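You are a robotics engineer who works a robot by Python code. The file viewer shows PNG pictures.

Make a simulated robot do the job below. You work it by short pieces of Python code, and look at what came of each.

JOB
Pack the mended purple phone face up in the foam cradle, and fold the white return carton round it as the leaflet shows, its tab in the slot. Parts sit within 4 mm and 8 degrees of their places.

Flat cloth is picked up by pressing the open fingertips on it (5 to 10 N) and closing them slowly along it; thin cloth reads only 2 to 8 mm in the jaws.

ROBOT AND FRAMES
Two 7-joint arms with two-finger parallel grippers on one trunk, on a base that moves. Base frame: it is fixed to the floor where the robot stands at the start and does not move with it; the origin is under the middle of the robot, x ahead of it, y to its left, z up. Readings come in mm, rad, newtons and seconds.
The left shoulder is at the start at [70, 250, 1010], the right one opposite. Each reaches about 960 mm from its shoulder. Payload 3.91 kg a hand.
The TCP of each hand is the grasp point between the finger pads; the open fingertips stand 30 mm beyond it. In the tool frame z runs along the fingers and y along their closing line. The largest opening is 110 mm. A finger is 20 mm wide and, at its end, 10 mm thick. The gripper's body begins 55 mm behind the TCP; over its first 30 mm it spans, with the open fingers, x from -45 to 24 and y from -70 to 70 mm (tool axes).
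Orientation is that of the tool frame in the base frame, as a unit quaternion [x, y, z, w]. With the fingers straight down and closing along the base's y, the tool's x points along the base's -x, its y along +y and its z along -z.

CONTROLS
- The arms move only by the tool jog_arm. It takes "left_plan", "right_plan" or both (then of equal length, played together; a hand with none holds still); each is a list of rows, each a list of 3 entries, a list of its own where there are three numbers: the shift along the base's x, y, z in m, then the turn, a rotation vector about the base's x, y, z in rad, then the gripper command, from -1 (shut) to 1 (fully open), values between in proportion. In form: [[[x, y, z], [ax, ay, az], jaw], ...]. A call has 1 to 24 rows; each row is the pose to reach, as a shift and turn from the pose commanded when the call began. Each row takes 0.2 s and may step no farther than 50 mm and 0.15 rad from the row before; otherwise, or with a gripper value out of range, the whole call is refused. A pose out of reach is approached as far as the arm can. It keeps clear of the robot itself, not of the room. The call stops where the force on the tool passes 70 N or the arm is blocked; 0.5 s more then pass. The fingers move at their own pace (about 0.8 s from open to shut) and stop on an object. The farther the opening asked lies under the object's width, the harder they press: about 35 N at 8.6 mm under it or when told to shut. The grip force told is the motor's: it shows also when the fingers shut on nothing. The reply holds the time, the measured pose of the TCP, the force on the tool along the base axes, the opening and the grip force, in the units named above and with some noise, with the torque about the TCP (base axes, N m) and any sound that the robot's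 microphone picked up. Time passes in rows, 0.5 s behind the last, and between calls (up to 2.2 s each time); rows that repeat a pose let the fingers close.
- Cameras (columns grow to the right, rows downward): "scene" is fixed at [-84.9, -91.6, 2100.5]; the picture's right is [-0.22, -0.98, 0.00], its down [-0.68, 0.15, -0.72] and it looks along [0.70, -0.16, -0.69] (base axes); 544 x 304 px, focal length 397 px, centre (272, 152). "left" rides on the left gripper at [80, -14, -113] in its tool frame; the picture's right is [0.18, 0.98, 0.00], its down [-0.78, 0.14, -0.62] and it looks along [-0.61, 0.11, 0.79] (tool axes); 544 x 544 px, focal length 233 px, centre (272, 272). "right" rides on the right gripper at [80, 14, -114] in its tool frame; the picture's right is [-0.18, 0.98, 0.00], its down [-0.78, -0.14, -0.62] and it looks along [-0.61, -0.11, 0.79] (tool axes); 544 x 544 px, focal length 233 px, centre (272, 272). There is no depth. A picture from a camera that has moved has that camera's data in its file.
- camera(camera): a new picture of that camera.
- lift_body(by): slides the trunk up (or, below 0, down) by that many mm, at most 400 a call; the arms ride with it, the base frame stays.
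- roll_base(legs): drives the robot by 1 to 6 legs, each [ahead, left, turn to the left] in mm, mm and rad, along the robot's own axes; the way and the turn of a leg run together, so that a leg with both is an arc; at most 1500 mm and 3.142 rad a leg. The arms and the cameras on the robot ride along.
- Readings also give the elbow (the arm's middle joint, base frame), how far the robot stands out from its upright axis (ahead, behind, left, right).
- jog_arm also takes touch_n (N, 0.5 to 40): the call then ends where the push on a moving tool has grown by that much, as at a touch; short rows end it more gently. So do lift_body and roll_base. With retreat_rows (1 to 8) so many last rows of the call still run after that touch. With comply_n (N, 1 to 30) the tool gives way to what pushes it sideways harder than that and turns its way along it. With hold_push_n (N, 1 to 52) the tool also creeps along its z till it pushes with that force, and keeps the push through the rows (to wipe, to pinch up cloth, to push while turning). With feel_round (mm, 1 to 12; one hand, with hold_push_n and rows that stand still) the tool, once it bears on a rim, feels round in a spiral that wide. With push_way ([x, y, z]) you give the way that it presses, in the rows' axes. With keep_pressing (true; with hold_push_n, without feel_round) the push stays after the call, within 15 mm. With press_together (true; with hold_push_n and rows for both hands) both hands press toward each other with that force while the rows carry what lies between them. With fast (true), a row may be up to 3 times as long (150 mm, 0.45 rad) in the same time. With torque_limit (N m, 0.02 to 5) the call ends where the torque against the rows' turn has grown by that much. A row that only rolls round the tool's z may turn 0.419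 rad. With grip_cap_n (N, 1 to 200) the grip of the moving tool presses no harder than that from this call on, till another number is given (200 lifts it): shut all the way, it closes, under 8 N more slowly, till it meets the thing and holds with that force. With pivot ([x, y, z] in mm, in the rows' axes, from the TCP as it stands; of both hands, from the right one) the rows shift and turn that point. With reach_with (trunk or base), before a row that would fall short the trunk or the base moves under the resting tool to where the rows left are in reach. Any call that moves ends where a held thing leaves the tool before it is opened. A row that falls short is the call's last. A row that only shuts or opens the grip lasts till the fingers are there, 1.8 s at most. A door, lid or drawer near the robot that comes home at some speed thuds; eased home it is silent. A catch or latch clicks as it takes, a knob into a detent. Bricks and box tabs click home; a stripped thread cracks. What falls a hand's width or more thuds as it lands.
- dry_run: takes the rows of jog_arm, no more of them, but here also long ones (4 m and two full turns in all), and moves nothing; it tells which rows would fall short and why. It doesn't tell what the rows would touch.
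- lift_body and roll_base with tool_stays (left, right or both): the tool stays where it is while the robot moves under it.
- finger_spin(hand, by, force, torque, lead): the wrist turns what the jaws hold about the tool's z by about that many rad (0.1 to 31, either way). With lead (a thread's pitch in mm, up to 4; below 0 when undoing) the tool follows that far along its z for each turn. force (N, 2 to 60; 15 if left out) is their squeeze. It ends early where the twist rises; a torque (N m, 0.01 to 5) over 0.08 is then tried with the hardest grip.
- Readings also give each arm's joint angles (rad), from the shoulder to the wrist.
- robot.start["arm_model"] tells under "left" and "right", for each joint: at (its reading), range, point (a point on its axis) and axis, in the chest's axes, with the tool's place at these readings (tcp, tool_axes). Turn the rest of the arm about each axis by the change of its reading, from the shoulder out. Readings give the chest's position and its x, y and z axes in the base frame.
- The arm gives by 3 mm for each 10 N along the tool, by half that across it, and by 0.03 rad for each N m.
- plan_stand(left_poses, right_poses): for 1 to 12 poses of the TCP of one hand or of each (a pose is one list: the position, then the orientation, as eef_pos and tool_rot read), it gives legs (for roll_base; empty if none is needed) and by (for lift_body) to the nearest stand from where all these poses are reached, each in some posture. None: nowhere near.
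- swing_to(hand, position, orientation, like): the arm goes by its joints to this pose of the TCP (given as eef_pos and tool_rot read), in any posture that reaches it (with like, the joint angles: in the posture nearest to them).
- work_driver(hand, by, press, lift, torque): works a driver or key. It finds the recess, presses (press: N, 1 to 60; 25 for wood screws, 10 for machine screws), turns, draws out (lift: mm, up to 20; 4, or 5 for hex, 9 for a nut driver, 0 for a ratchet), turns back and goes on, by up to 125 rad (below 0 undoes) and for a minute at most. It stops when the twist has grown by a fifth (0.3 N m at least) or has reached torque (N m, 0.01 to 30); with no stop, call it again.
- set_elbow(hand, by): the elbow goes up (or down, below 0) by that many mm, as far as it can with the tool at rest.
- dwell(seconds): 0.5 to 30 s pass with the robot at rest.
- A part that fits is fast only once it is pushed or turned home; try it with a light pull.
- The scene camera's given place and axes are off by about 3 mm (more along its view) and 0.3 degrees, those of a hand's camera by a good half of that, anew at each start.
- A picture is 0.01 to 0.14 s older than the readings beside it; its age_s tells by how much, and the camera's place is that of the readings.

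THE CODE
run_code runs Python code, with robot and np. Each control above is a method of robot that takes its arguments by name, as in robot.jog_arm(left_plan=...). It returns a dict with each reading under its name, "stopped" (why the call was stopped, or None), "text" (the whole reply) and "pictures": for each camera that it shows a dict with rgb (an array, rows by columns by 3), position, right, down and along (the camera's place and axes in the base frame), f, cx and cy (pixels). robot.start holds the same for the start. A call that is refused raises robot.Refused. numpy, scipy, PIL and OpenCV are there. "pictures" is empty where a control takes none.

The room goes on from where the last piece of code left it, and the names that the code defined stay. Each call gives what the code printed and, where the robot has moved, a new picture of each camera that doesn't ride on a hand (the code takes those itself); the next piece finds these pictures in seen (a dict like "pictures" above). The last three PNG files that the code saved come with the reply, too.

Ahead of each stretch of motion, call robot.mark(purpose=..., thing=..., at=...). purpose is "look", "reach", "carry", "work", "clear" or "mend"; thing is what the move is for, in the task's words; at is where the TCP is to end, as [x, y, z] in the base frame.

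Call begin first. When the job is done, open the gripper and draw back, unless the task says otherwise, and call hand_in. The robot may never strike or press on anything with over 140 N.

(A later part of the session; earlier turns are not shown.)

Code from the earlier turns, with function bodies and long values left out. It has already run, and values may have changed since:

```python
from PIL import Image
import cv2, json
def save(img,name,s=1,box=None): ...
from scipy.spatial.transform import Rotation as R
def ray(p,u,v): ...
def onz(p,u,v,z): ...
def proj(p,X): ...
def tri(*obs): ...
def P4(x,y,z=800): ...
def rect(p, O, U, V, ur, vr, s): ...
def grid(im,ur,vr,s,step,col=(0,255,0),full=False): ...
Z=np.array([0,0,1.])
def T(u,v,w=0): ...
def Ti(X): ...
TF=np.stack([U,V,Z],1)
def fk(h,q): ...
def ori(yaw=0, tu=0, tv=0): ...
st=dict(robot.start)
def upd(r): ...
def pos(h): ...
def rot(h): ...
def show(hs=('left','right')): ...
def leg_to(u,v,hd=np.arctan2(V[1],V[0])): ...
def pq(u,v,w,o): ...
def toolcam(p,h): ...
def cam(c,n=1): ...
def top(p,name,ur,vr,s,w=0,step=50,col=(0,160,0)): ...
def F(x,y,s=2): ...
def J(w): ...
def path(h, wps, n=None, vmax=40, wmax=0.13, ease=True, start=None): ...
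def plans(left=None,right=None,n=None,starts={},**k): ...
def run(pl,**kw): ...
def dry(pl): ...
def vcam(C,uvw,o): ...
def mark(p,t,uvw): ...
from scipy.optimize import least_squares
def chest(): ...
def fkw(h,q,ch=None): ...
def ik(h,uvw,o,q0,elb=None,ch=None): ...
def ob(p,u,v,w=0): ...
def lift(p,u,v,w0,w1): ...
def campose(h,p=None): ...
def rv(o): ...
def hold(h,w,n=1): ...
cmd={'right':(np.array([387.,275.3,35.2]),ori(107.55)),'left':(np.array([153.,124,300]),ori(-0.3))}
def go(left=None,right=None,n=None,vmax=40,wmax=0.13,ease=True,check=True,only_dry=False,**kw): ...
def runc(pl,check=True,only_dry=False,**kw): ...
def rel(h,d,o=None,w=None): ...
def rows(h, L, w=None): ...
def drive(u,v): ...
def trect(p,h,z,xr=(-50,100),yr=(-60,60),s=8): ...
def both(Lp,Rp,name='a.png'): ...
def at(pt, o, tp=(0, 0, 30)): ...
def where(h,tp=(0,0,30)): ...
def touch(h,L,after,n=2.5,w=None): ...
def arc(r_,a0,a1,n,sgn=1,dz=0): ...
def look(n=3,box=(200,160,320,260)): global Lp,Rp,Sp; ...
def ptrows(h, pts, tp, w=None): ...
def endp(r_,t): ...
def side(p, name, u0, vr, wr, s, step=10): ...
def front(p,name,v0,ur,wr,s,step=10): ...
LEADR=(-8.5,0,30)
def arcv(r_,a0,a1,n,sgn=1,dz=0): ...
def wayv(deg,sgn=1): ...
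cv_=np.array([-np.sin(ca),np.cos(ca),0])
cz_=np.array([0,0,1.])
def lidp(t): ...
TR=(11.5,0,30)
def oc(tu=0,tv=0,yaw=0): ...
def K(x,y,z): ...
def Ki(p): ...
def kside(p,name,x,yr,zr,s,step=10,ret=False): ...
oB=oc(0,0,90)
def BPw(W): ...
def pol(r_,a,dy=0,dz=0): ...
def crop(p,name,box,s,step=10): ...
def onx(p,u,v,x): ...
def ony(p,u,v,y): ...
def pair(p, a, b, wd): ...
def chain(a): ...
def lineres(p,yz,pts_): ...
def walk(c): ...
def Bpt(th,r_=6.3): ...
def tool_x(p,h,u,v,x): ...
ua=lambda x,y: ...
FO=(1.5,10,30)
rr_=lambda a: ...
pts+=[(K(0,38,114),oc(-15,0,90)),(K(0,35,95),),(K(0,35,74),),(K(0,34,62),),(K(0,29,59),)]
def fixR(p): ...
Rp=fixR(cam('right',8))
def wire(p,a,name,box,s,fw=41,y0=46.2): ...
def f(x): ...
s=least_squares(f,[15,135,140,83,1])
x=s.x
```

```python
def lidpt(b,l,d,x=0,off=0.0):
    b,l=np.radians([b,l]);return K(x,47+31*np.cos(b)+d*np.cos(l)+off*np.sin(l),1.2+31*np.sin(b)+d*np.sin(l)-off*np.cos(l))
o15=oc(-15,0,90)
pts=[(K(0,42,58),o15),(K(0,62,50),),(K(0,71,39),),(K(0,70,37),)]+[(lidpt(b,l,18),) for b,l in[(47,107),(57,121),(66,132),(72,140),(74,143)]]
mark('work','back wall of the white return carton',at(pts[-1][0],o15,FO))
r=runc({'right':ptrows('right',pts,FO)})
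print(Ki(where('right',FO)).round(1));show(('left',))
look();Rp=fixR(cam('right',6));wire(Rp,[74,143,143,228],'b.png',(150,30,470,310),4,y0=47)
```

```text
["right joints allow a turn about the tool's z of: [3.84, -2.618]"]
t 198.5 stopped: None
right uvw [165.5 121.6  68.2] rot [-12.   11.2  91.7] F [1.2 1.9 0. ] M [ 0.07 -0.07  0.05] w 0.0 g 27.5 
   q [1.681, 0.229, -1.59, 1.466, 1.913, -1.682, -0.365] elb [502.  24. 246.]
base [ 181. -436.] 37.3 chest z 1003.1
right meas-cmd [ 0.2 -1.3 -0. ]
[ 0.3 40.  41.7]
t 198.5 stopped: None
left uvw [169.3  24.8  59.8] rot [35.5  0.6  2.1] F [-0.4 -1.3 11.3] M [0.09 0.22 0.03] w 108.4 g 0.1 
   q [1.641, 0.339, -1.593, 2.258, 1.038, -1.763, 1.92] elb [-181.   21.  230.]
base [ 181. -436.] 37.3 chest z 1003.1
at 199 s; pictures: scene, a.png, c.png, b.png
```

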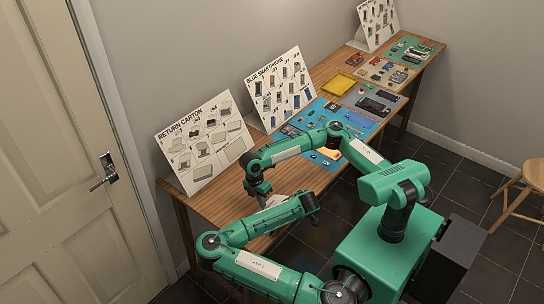

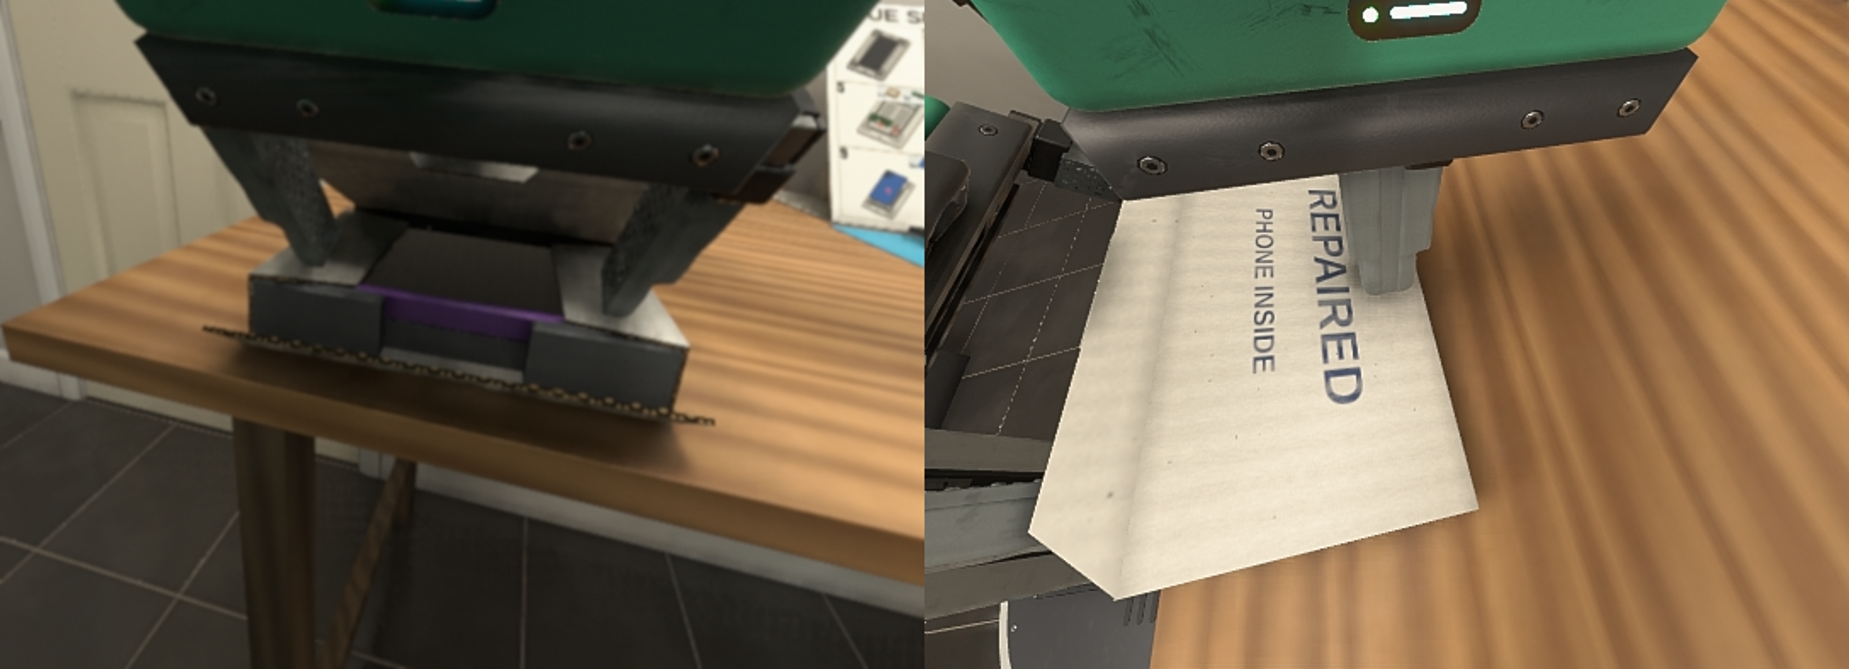

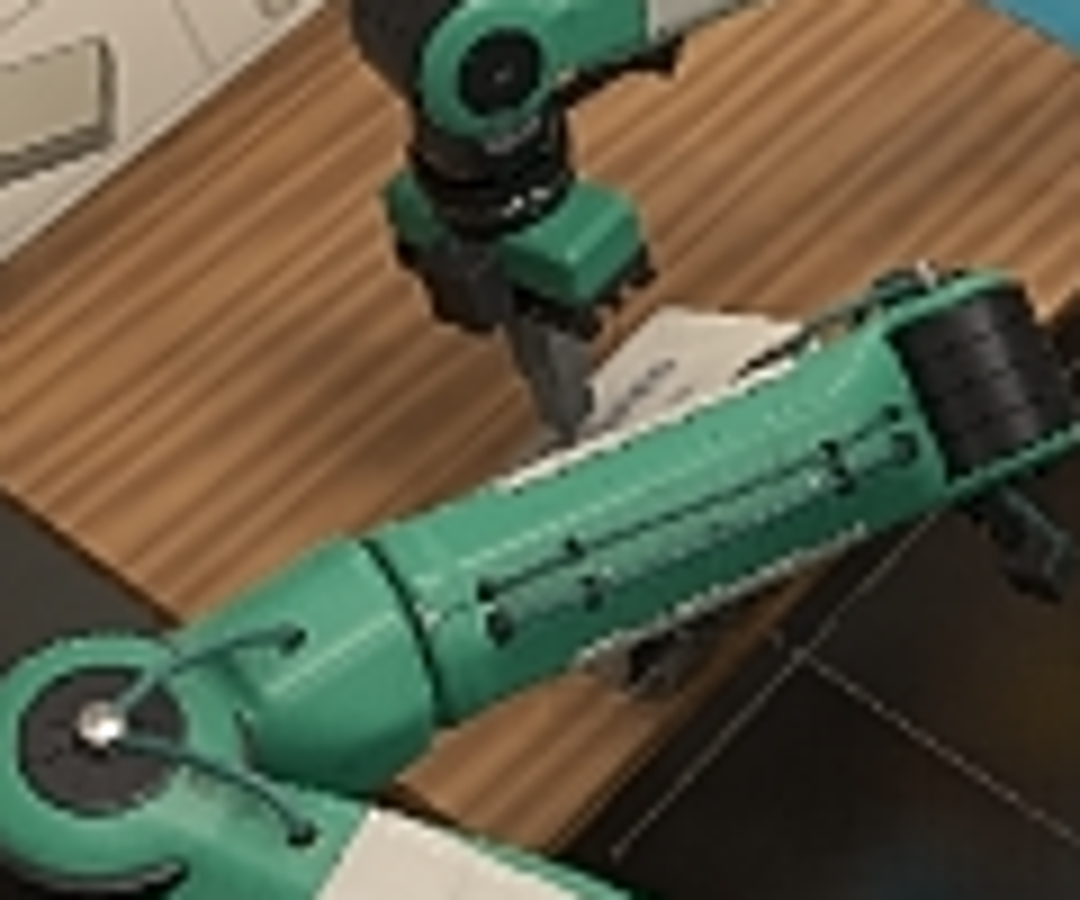

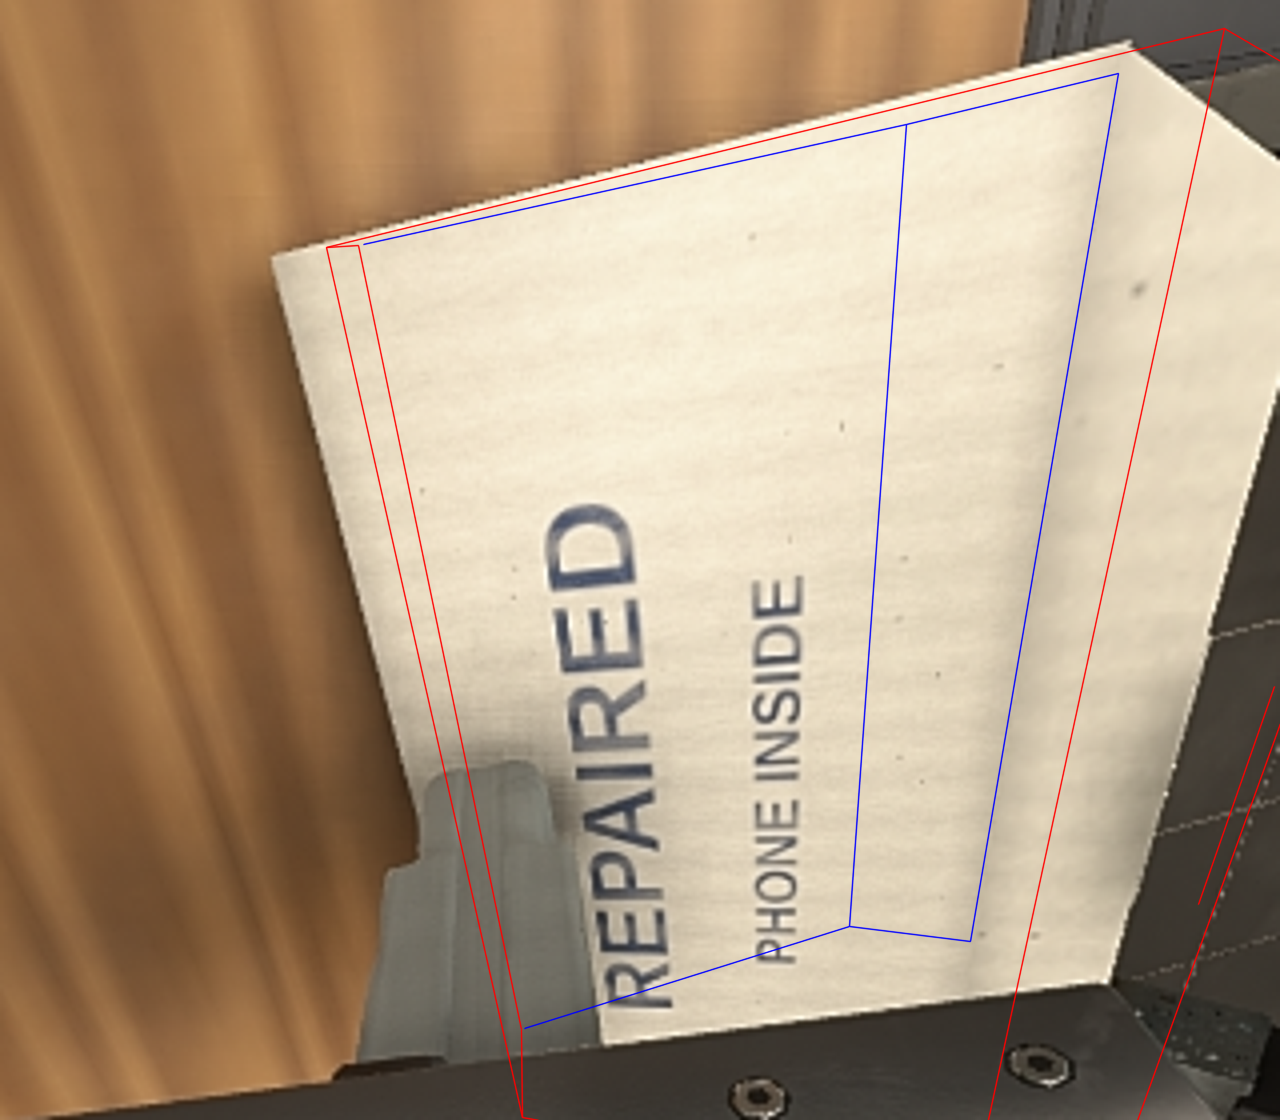

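```python
Lp=cam('left',8);crop(Lp,'a.png',(120,140,420,320),5,20)
la=lambda x,y:(544-x/1.7,544-150-y/1.7)
b4=lambda x,y:(150+x/4,30+y/4)
def f(x):
    a=[x[0],x[1],x[2],x[2]+x[3]];P=chain(a)+[x[4],0]
    off=lambda i,t:P[i]-0.75*np.array([-np.sin(np.radians(t)),np.cos(np.radians(t))])
    return np.r_[lineres(Rp,off(1,90),[b4(272,258),b4(412,790)]),lineres(Rp,off(2,a[1]),[b4(1125,45),b4(962,985)]),lineres(Rp,off(3,a[2]),[b4(1278,390),b4(1112,980)]),lineres(Lp,P[4],[la(418,168),la(526,182)]),(x[4]-1.)*0.5,(x[3]-88)*0.1,
      np.cross(np.r_[np.array([41,42.8])-P[1],0],np.r_[(P[2]-P[1])/94,0])[2]-0.75]
s=least_squares(f,[60,145,140,83,1]);print(s.x.round(1),s.fun.round(1));x=s.x
A_=[x[0],x[1],x[2],x[2]+x[3]];print(chain(A_).round(1))
wire(Lp,A_,'b.png',(120,140,420,320),5,y0=46.2+x[4])
```

```text
[ 61.4 148.8 153.6  87.5   0.6] [ 0.1  1.2 -0.2 -0.5 -0.7  0.9  0.1 -0.2 -0.2 -0.1  0.8]
[[ 46.2   1.2]
 [ 61.1  28.4]
 [-19.4  77.1]
 [-38.6  86.6]
 [-43.3  78.2]]
at 199 s; pictures: a.png, b.png
```

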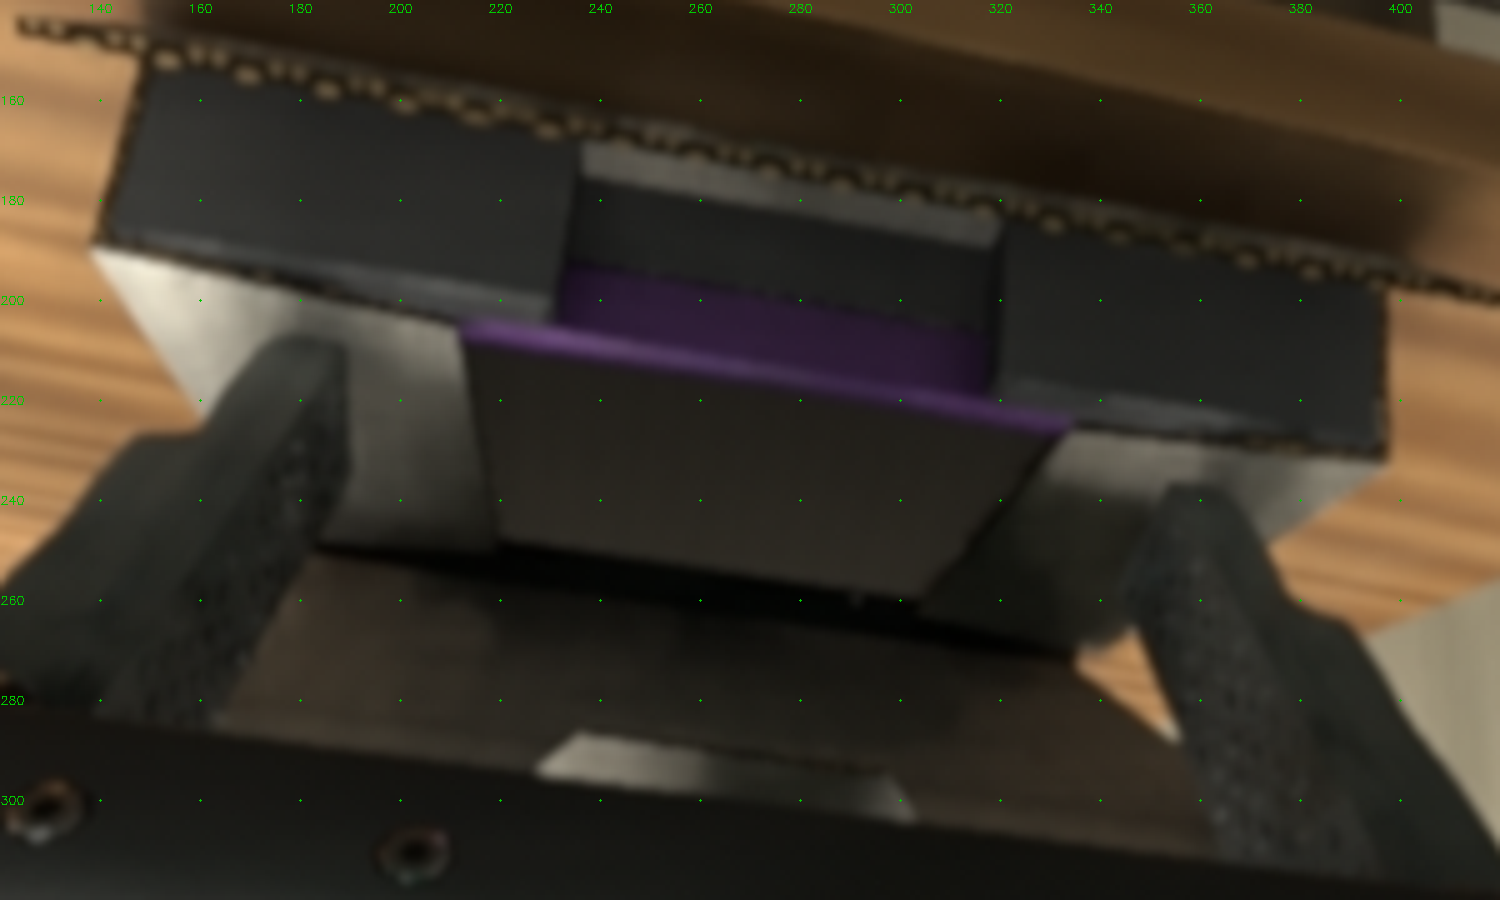

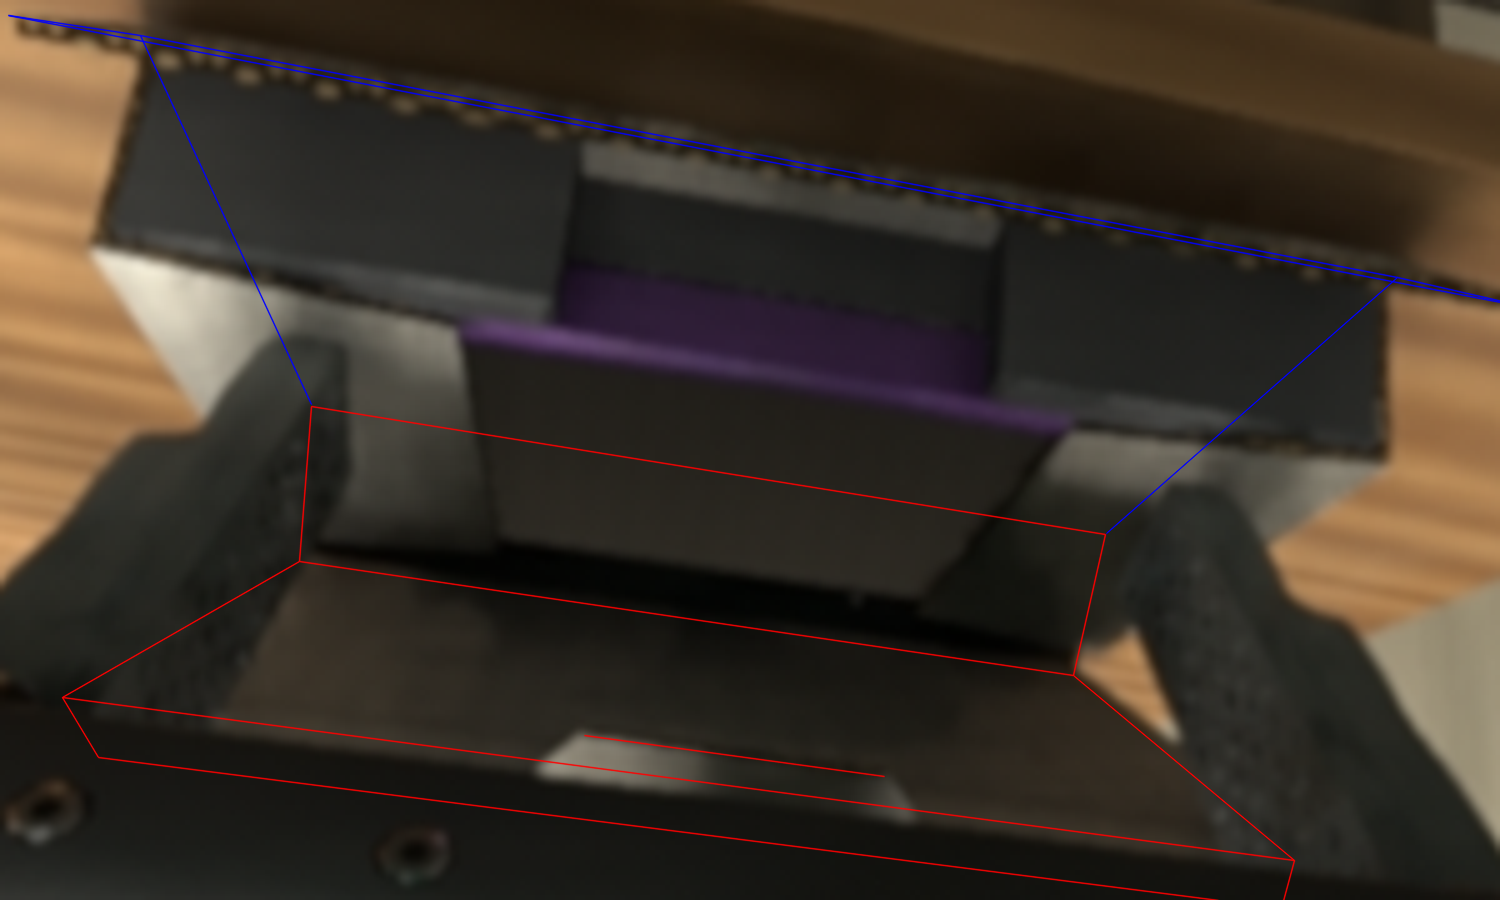

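```python
print(cmd['left'][0],Ti(pos('left')),Ki(where('left',TR)),Ki(where('left',LEADR)))
def prow(h,pt,o,tp,W):
    p0,r0=cmd[h]
    return [[float(a) for a in TF@(at(pt,o,tp)-p0)/1000],[float(a) for a in (o*r0.inv()).as_rotvec()],J(W)]
FOw=lambda W:(1.5,W/2+10,30)
Rr=[prow('right',K(0,y,z),oc(tu,0,90),FOw(W),W) for y,z,tu,W in[(41,41.8,-17,8),(41,41.8,-20,19),(40.5,41.8,-23,30),(37.5,41.7,-25,30),(32.5,41.7,-25,30),(26.5,41.6,-25,30),(21,41.4,-25,30),(17,41.1,-25,30),(15.5,41,-25,30)]]
Lr=rows('left',[tuple(-cv_*s_+cz_*u_) for s_,u_ in[(0,1),(0,4),(4,6),(13,6.5),(24,6.5),(36,6.5),(48,6.5),(58,6.5),(62,6.5)]])
print(robot.dry_run(left_plan=Lr,right_plan=Rr)['text'])
def oLy(psi,t=35): return R.from_rotvec(-Z*np.radians(psi))*oc(t)
print((TF.T@oLy(90).as_matrix()).round(2))
LF=lambda W:(-8.5,-W/2,30)
q=np.array(st['left_joint angles'])
for x_,y_,z_,ps in[(55,-75,45,0),(15,-78,42,3),(-20,-78,35,25),(-50,-78,25,52),(-72,-76,14,78),(-72,-58,13.5,90)]:
    p=at(K(x_,y_,z_),oLy(ps),LF(110));q,res=ik('left',p,oLy(ps),q,230);print(p.round(),q.round(2),round(res,2),fkw('left',q)[2][3].round(),Ki(p+TF.T@oLy(ps).apply([-8.5,55,30])).round())
q=np.array(st['right_joint angles'])
for y_,z_,tu in[(-62,34,10),(-48,17,20)]:
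    p=at(K(0,y_,z_),oc(tu,0,90),(1.5,30,30));q,res=ik('right',p,oc(tu,0,90),q);print(p.round(),q.round(2),round(res,2))
```

```text
[169.802  24.895  59.9  ] [169.32   24.763  59.8  ] [ -1.168 -31.54   28.704] [ -1.17  -15.266  40.329]
every row is in reach
[[-0.82 -0.04  0.57]
 [-0.03  1.    0.02]
 [-0.57  0.   -0.82]]
[173. -35.  65.] [ 1.64  0.26 -1.57  2.36  1.11 -1.86  2.07] 0.0 [-152.   27.  230.] [-55. -75.  45.]
[132. -36.  62.] [ 1.64  0.4  -1.58  2.46  1.08 -1.81  1.99] 0.0 [-205.   12.  230.] [-95. -72.  42.]
[ 92. -15.  55.] [ 1.66  0.71 -1.63  2.51  1.   -1.43  1.47] 1.61 [-313.  -47.  230.] [-120.  -32.   35.]
[68. 11. 45.] [ 1.69  0.94 -1.71  2.42  1.18 -1.01  0.74] 0.0 [-381. -112.  230.] [-118.    9.   25.]
[63. 33. 34.] [ 1.7   0.97 -1.76  2.24  1.61 -0.85 -0.07] 0.0 [-388. -121.  230.] [-95.  32.  14.]
[73. 58. 33.] [ 1.69  0.9  -1.75  2.1   1.84 -0.89 -0.44] 0.0 [-371. -100.  230.] [-72.  52.  14.]
[169.  27.  69.] [ 1.74  0.32 -1.59  2.01  1.55 -1.54  0.07] 0.0
[169.  34.  55.] [ 1.74  0.32 -1.65  2.08  1.36 -1.52  0.16] 0.0
at 199 s; pictures: scene
```

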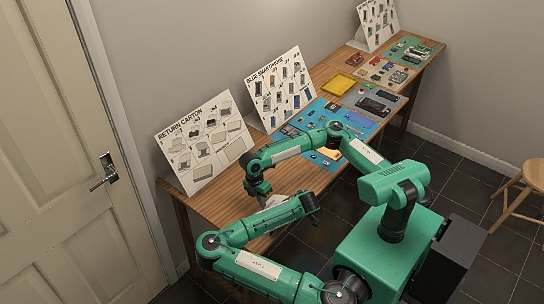

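```python
mark('work','back wall and lid of the white return carton',at(K(0,15.5,41),oc(-25,0,90),FOw(30)))
r=runc({'left':Lr,'right':Rr})
print(Ki(where('right',FOw(30))).round(1),Ki(where('right',BPw(30))).round(1))
look();Rp=fixR(cam('right',6));wire(Rp,[80,166,170,257],'b.png',(150,20,470,310),4,y0=47)
```

```text
["left joints allow a turn about the tool's z of: [5.411, -0.873]", "right joints allow a turn about the tool's z of: [3.84, -2.618]"]
t 200.7 stopped: None
left uvw [171.3 -35.6  60.4] rot [35.2  0.5  2.3] F [ 0.2  0.3 -0.4] M [ 0.01 -0.01  0.02] w 108.4 g 0.0 
   q [1.759, 0.255, -1.662, 2.381, 1.15, -1.754, 2.15] elb [-146.   23.  275.]
right uvw [166.2 116.4  58.2] rot [-19.9  19.2  90.9] F [0.3 2.3 3.2] M [-0.06 -0.   -0.01] w 29.8 g 0.0 
   q [1.639, 0.204, -1.593, 1.379, 2.032, -1.754, -0.408] elb [496.  27. 231.]
base [ 181. -436.] 37.3 chest z 1002.6
left meas-cmd [-0.8  1.5 -6. ]
right meas-cmd [0.7 1.3 0.6]
[ 0.8 16.9 41.4] [ 0.6 53.2 24.7]
at 201 s; pictures: scene, a.png, c.png, b.png
```

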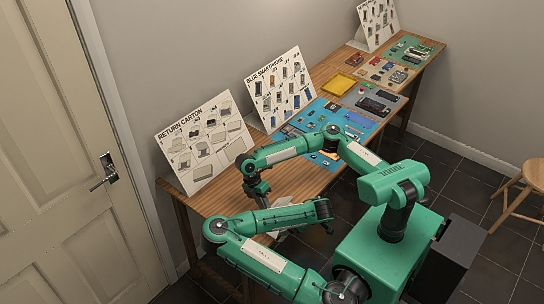

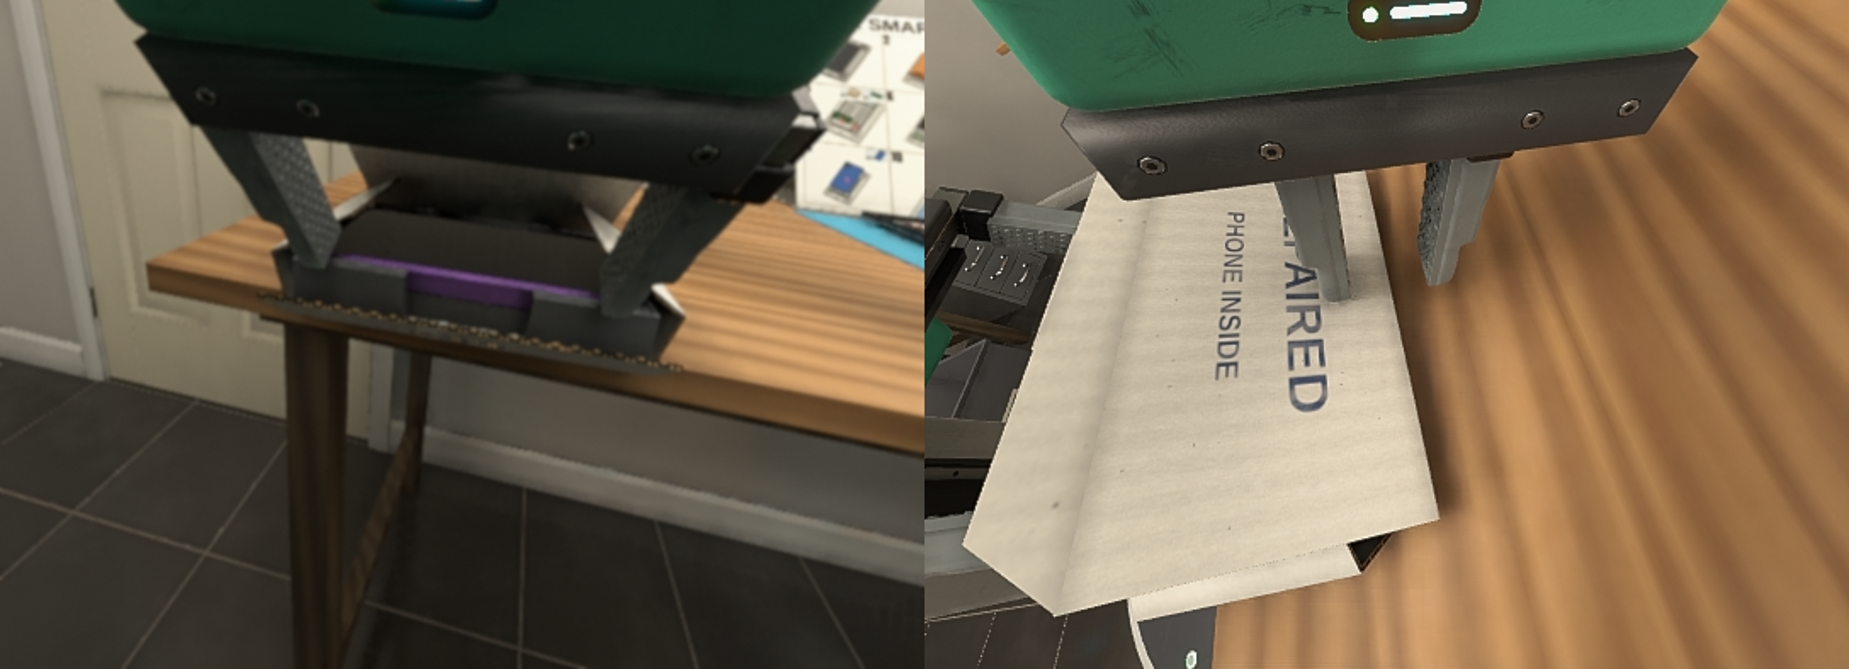

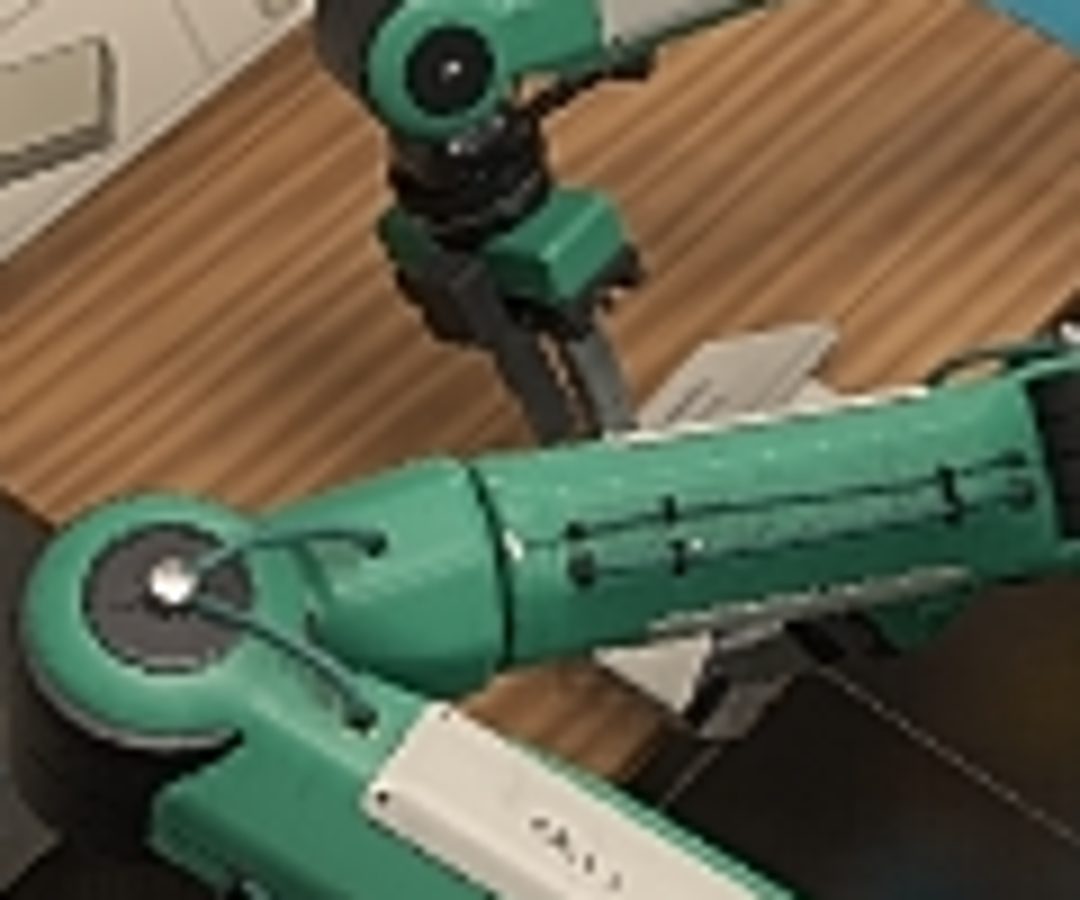

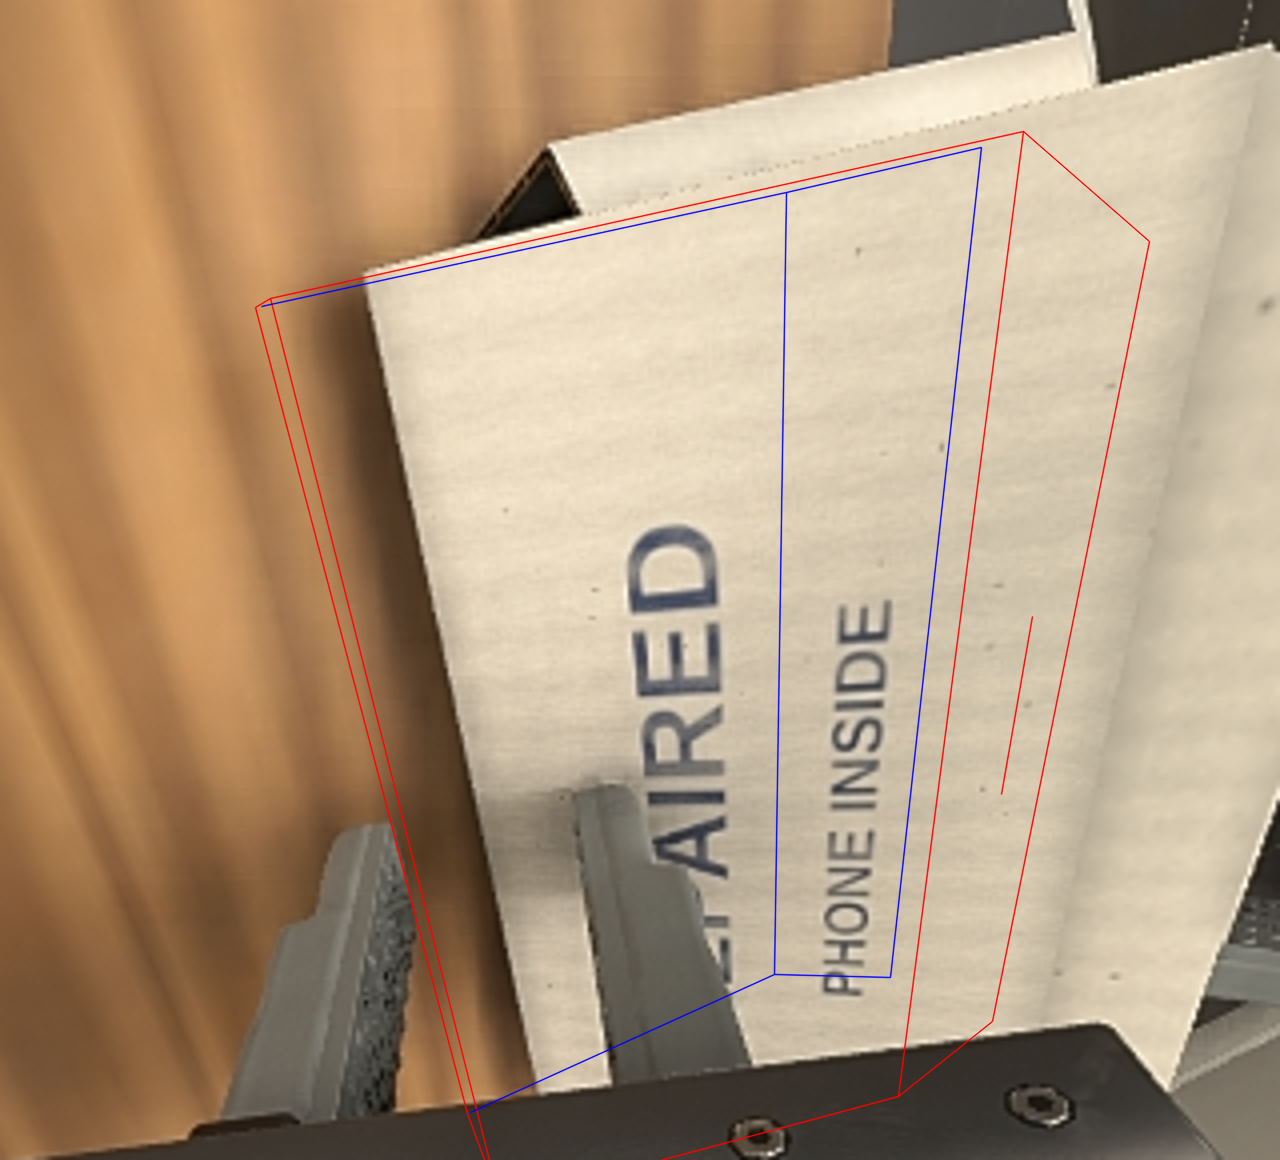

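```python
cmd['left']=(Ti(pos('left')),cmd['left'][1])
Lp=cam('left',8);crop(Lp,'a.png',(120,140,420,320),5,10)
crop(Rp,'b.png',(220,0,544,300),4,20)
print(Ki(Ti(np.array(Lp['position']))).round(1),Ki(Ti(np.array(Rp['position']))).round(1))
```

```text
[  12.9 -229.6  107.7] [ 78.9  87.4 167.4]
at 201 s; pictures: a.png, b.png
```

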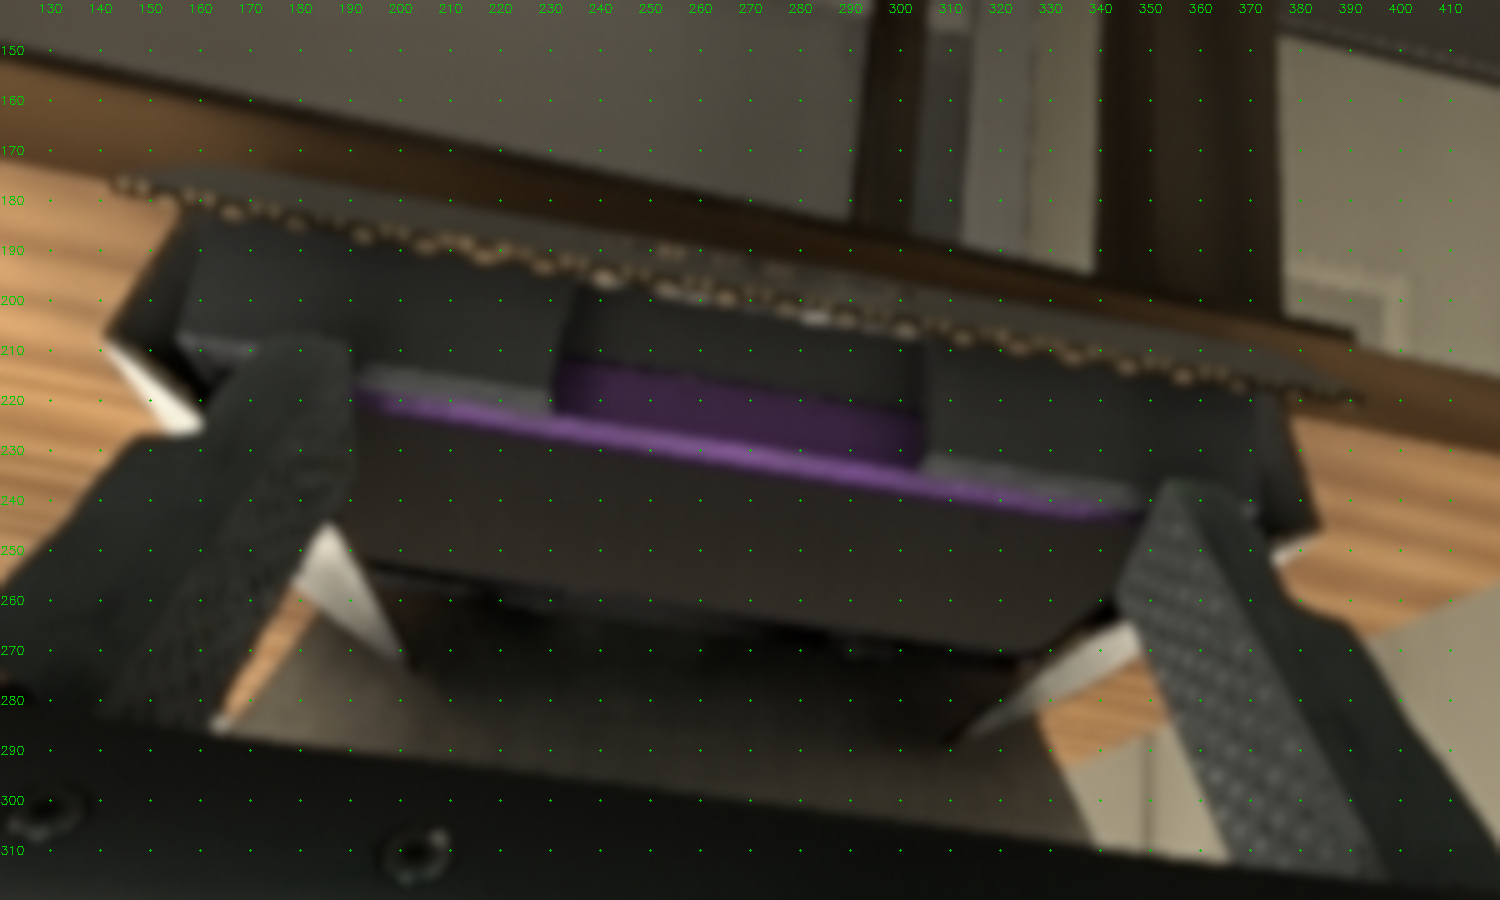

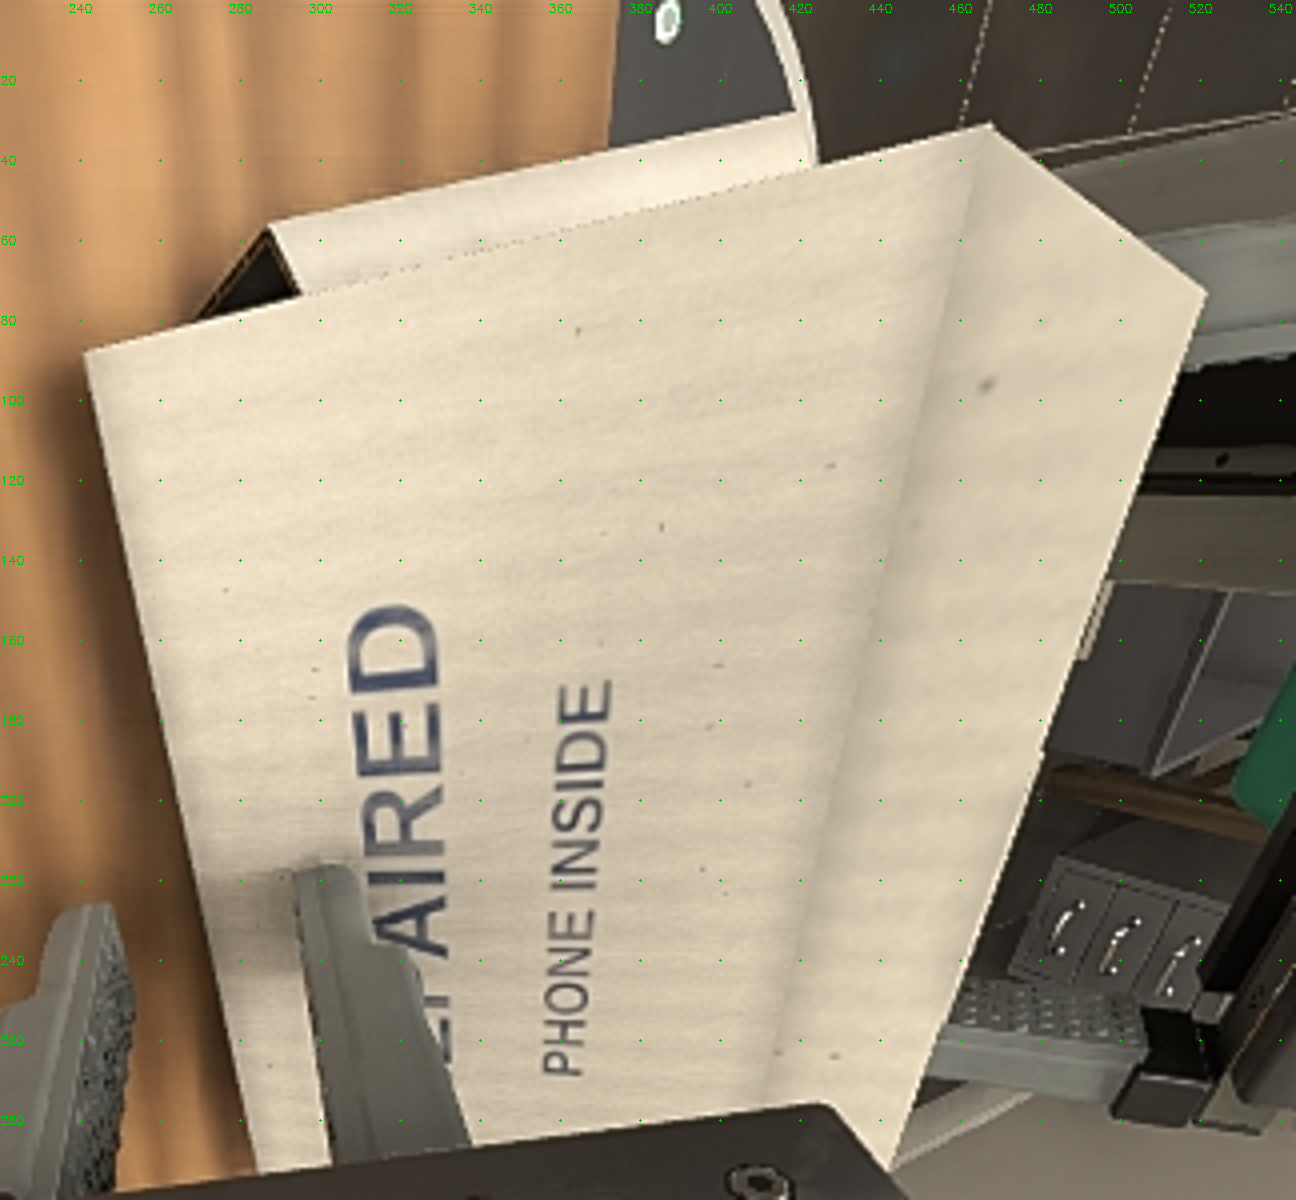

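```python
M0=dict(u=169.,v=40.,yaw=2.2,b=60.,l=155.,f=160.,t=87.,fw=41.,rw=65.,rf=35.,lw=65.,lf=35.)
def model(m):
    c=lambda a:np.cos(np.radians(a));s_=lambda a:np.sin(np.radians(a))
    P=chain([m['b'],m['l'],m['f'],m['f']+m['t']]);Q={}
    for n_,sg in(('R',1),('L',-1)):
        Q['B0'+n_]=(sg*81.8,*P[0]);Q['H'+n_]=(sg*81.8,*P[1]);Q['C'+n_]=(sg*81.8,*P[2]);Q['E'+n_]=(sg*67.8,*P[3]);Q['r'+n_]=(sg*21.25,*P[3]);Q['t'+n_]=(sg*17,*P[4])
        Q['F0'+n_]=(sg*81.8,-46.2,1.2);Q['F1'+n_]=(sg*81.8,-46.2-29.3*c(m['fw']),1.2+29.3*s_(m['fw']))
        for k,d in(('s0',7.5),('s1',12)): Q[k+n_]=(sg*23,-46.2-d*c(m['fw']),1.2+d*s_(m['fw']))
        w,fl=m[n_.lower()+'w'],m[n_.lower()+'f'];X=81.8+28.7*c(w);Zz=1.2+28.7*s_(w)
        Q['Wf'+n_]=(sg*X,-44.5,Zz);Q['Wb'+n_]=(sg*X,44.5,Zz)
        Q['Tf'+n_]=(sg*(X-40*c(fl)),-35,Zz+40*s_(fl));Q['Tb'+n_]=(sg*(X-40*c(fl)),35,Zz+40*s_(fl))
    Rz=R.from_euler('z',m['yaw'],degrees=True)
    return {k:T(*(Rz.apply(v)+[m['u'],m['v'],0])) for k,v in Q.items()}
EDG=[(a+'R',a+'L') for a in('B0','H','C','E','t','F0','F1','s0','s1')]+[(a+n_,b_+n_) for n_ in'RL' for a,b_ in[('B0','H'),('H','C'),('C','E'),('r','t'),('F0','F1'),('F0','B0'),('s0','s1'),('F0','Wf'),('B0','Wb'),('Wf','Wb'),('Wf','Tf'),('Wb','Tb'),('Tf','Tb')]]
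def wire2(p,m,name,box,s,flip=False):
    im=np.array(Image.fromarray(p['rgb'][box[1]:box[3],box[0]:box[2]]).resize(((box[2]-box[0])*s,(box[3]-box[1])*s),Image.BICUBIC));Q=model(m)
    for a,b_ in EDG:
        q=[tuple(((proj(p,Q[k])-box[:2])*s).round().astype(int).tolist()) for k in(a,b_)];cv2.line(im,q[0],q[1],(255,0,0),1,cv2.LINE_AA)
    save(im[::-1,::-1] if flip else im,name)
def fitm(m,keys,obs,prior={}):
    def f(x):
        mm=dict(m,**dict(zip(keys,x)));Q=model(mm);r_=[]
        for p,k,uv in obs:
            if isinstance(k,str): r_+=list(proj(p,Q[k])-uv)
            else:
                A,B=proj(p,Q[k[0]]),proj(p,Q[k[1]]);n=np.array([-(B-A)[1],(B-A)[0]]);r_.append((np.array(uv)-A)@n/np.linalg.norm(n))
        return np.r_[r_,[(mm[k]-v)*w for k,(v,w) in prior.items()]]
    s=least_squares(f,[m[k] for k in keys]);mm=dict(m,**dict(zip(keys,s.x)));print({k:round(float(v),1) for k,v in mm.items()},s.fun.round(1));return mm
obs=[(Rp,'HR',(241.5,88)),(Rp,('HR','HL'),(285,292)),(Rp,'CR',(464,32)),(Rp,('CR','CL'),(411,275)),(Rp,'ER',(521.5,73)),(Rp,('ER','EL'),(442.5,291)),(Rp,'WbR',(287,56.5)),(Rp,'WfR',(419,28)),
(Lp,'F1R',(142,177)),(Lp,'F1L',(393,220)),(Lp,'WfR',(141,207)),(Lp,'WfL',(384.5,245.5)),(Lp,'TfR',(203,275)),(Lp,'TfL',(309,289))]
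M=fitm(M0,['u','v','yaw','b','l','f','fw','rw','rf','lw','lf'],obs)
wire2(Lp,M,'a.png',(120,140,420,320),5,True);wire2(Rp,M,'b.png',(220,0,544,300),4,True)
for k in('WfR','TbR','HR','ER','tR'): print(k,Ti(model(M)[k]).round(1))
```

```text
{'u': 171.0, 'v': 34.0, 'yaw': 2.3, 'b': 45.7, 'l': 137.6, 'f': 139.2, 't': 87.0, 'fw': 37.4, 'rw': 77.3, 'rf': 36.6, 'lw': 94.8, 'lf': 39.2} [ -0.5  -0.   -2.5   1.8   2.2  -2.    0.6  -3.9  -1.3  -2.3   5.2  -1.2
   7.7   0.8  -1.3  -0.5   1.3   1.9   3.4 -14.9   3.4 -17.3 -20.7  16.3
 -11.3]
WfR [260.8  -7.   29.2]
TbR [225.6  71.2  53.1]
HR [250.  105.   23.4]
ER [239.5  18.8 100.8]
tR [189.   10.1  93.8]
at 201 s; pictures: a.png, b.png
```

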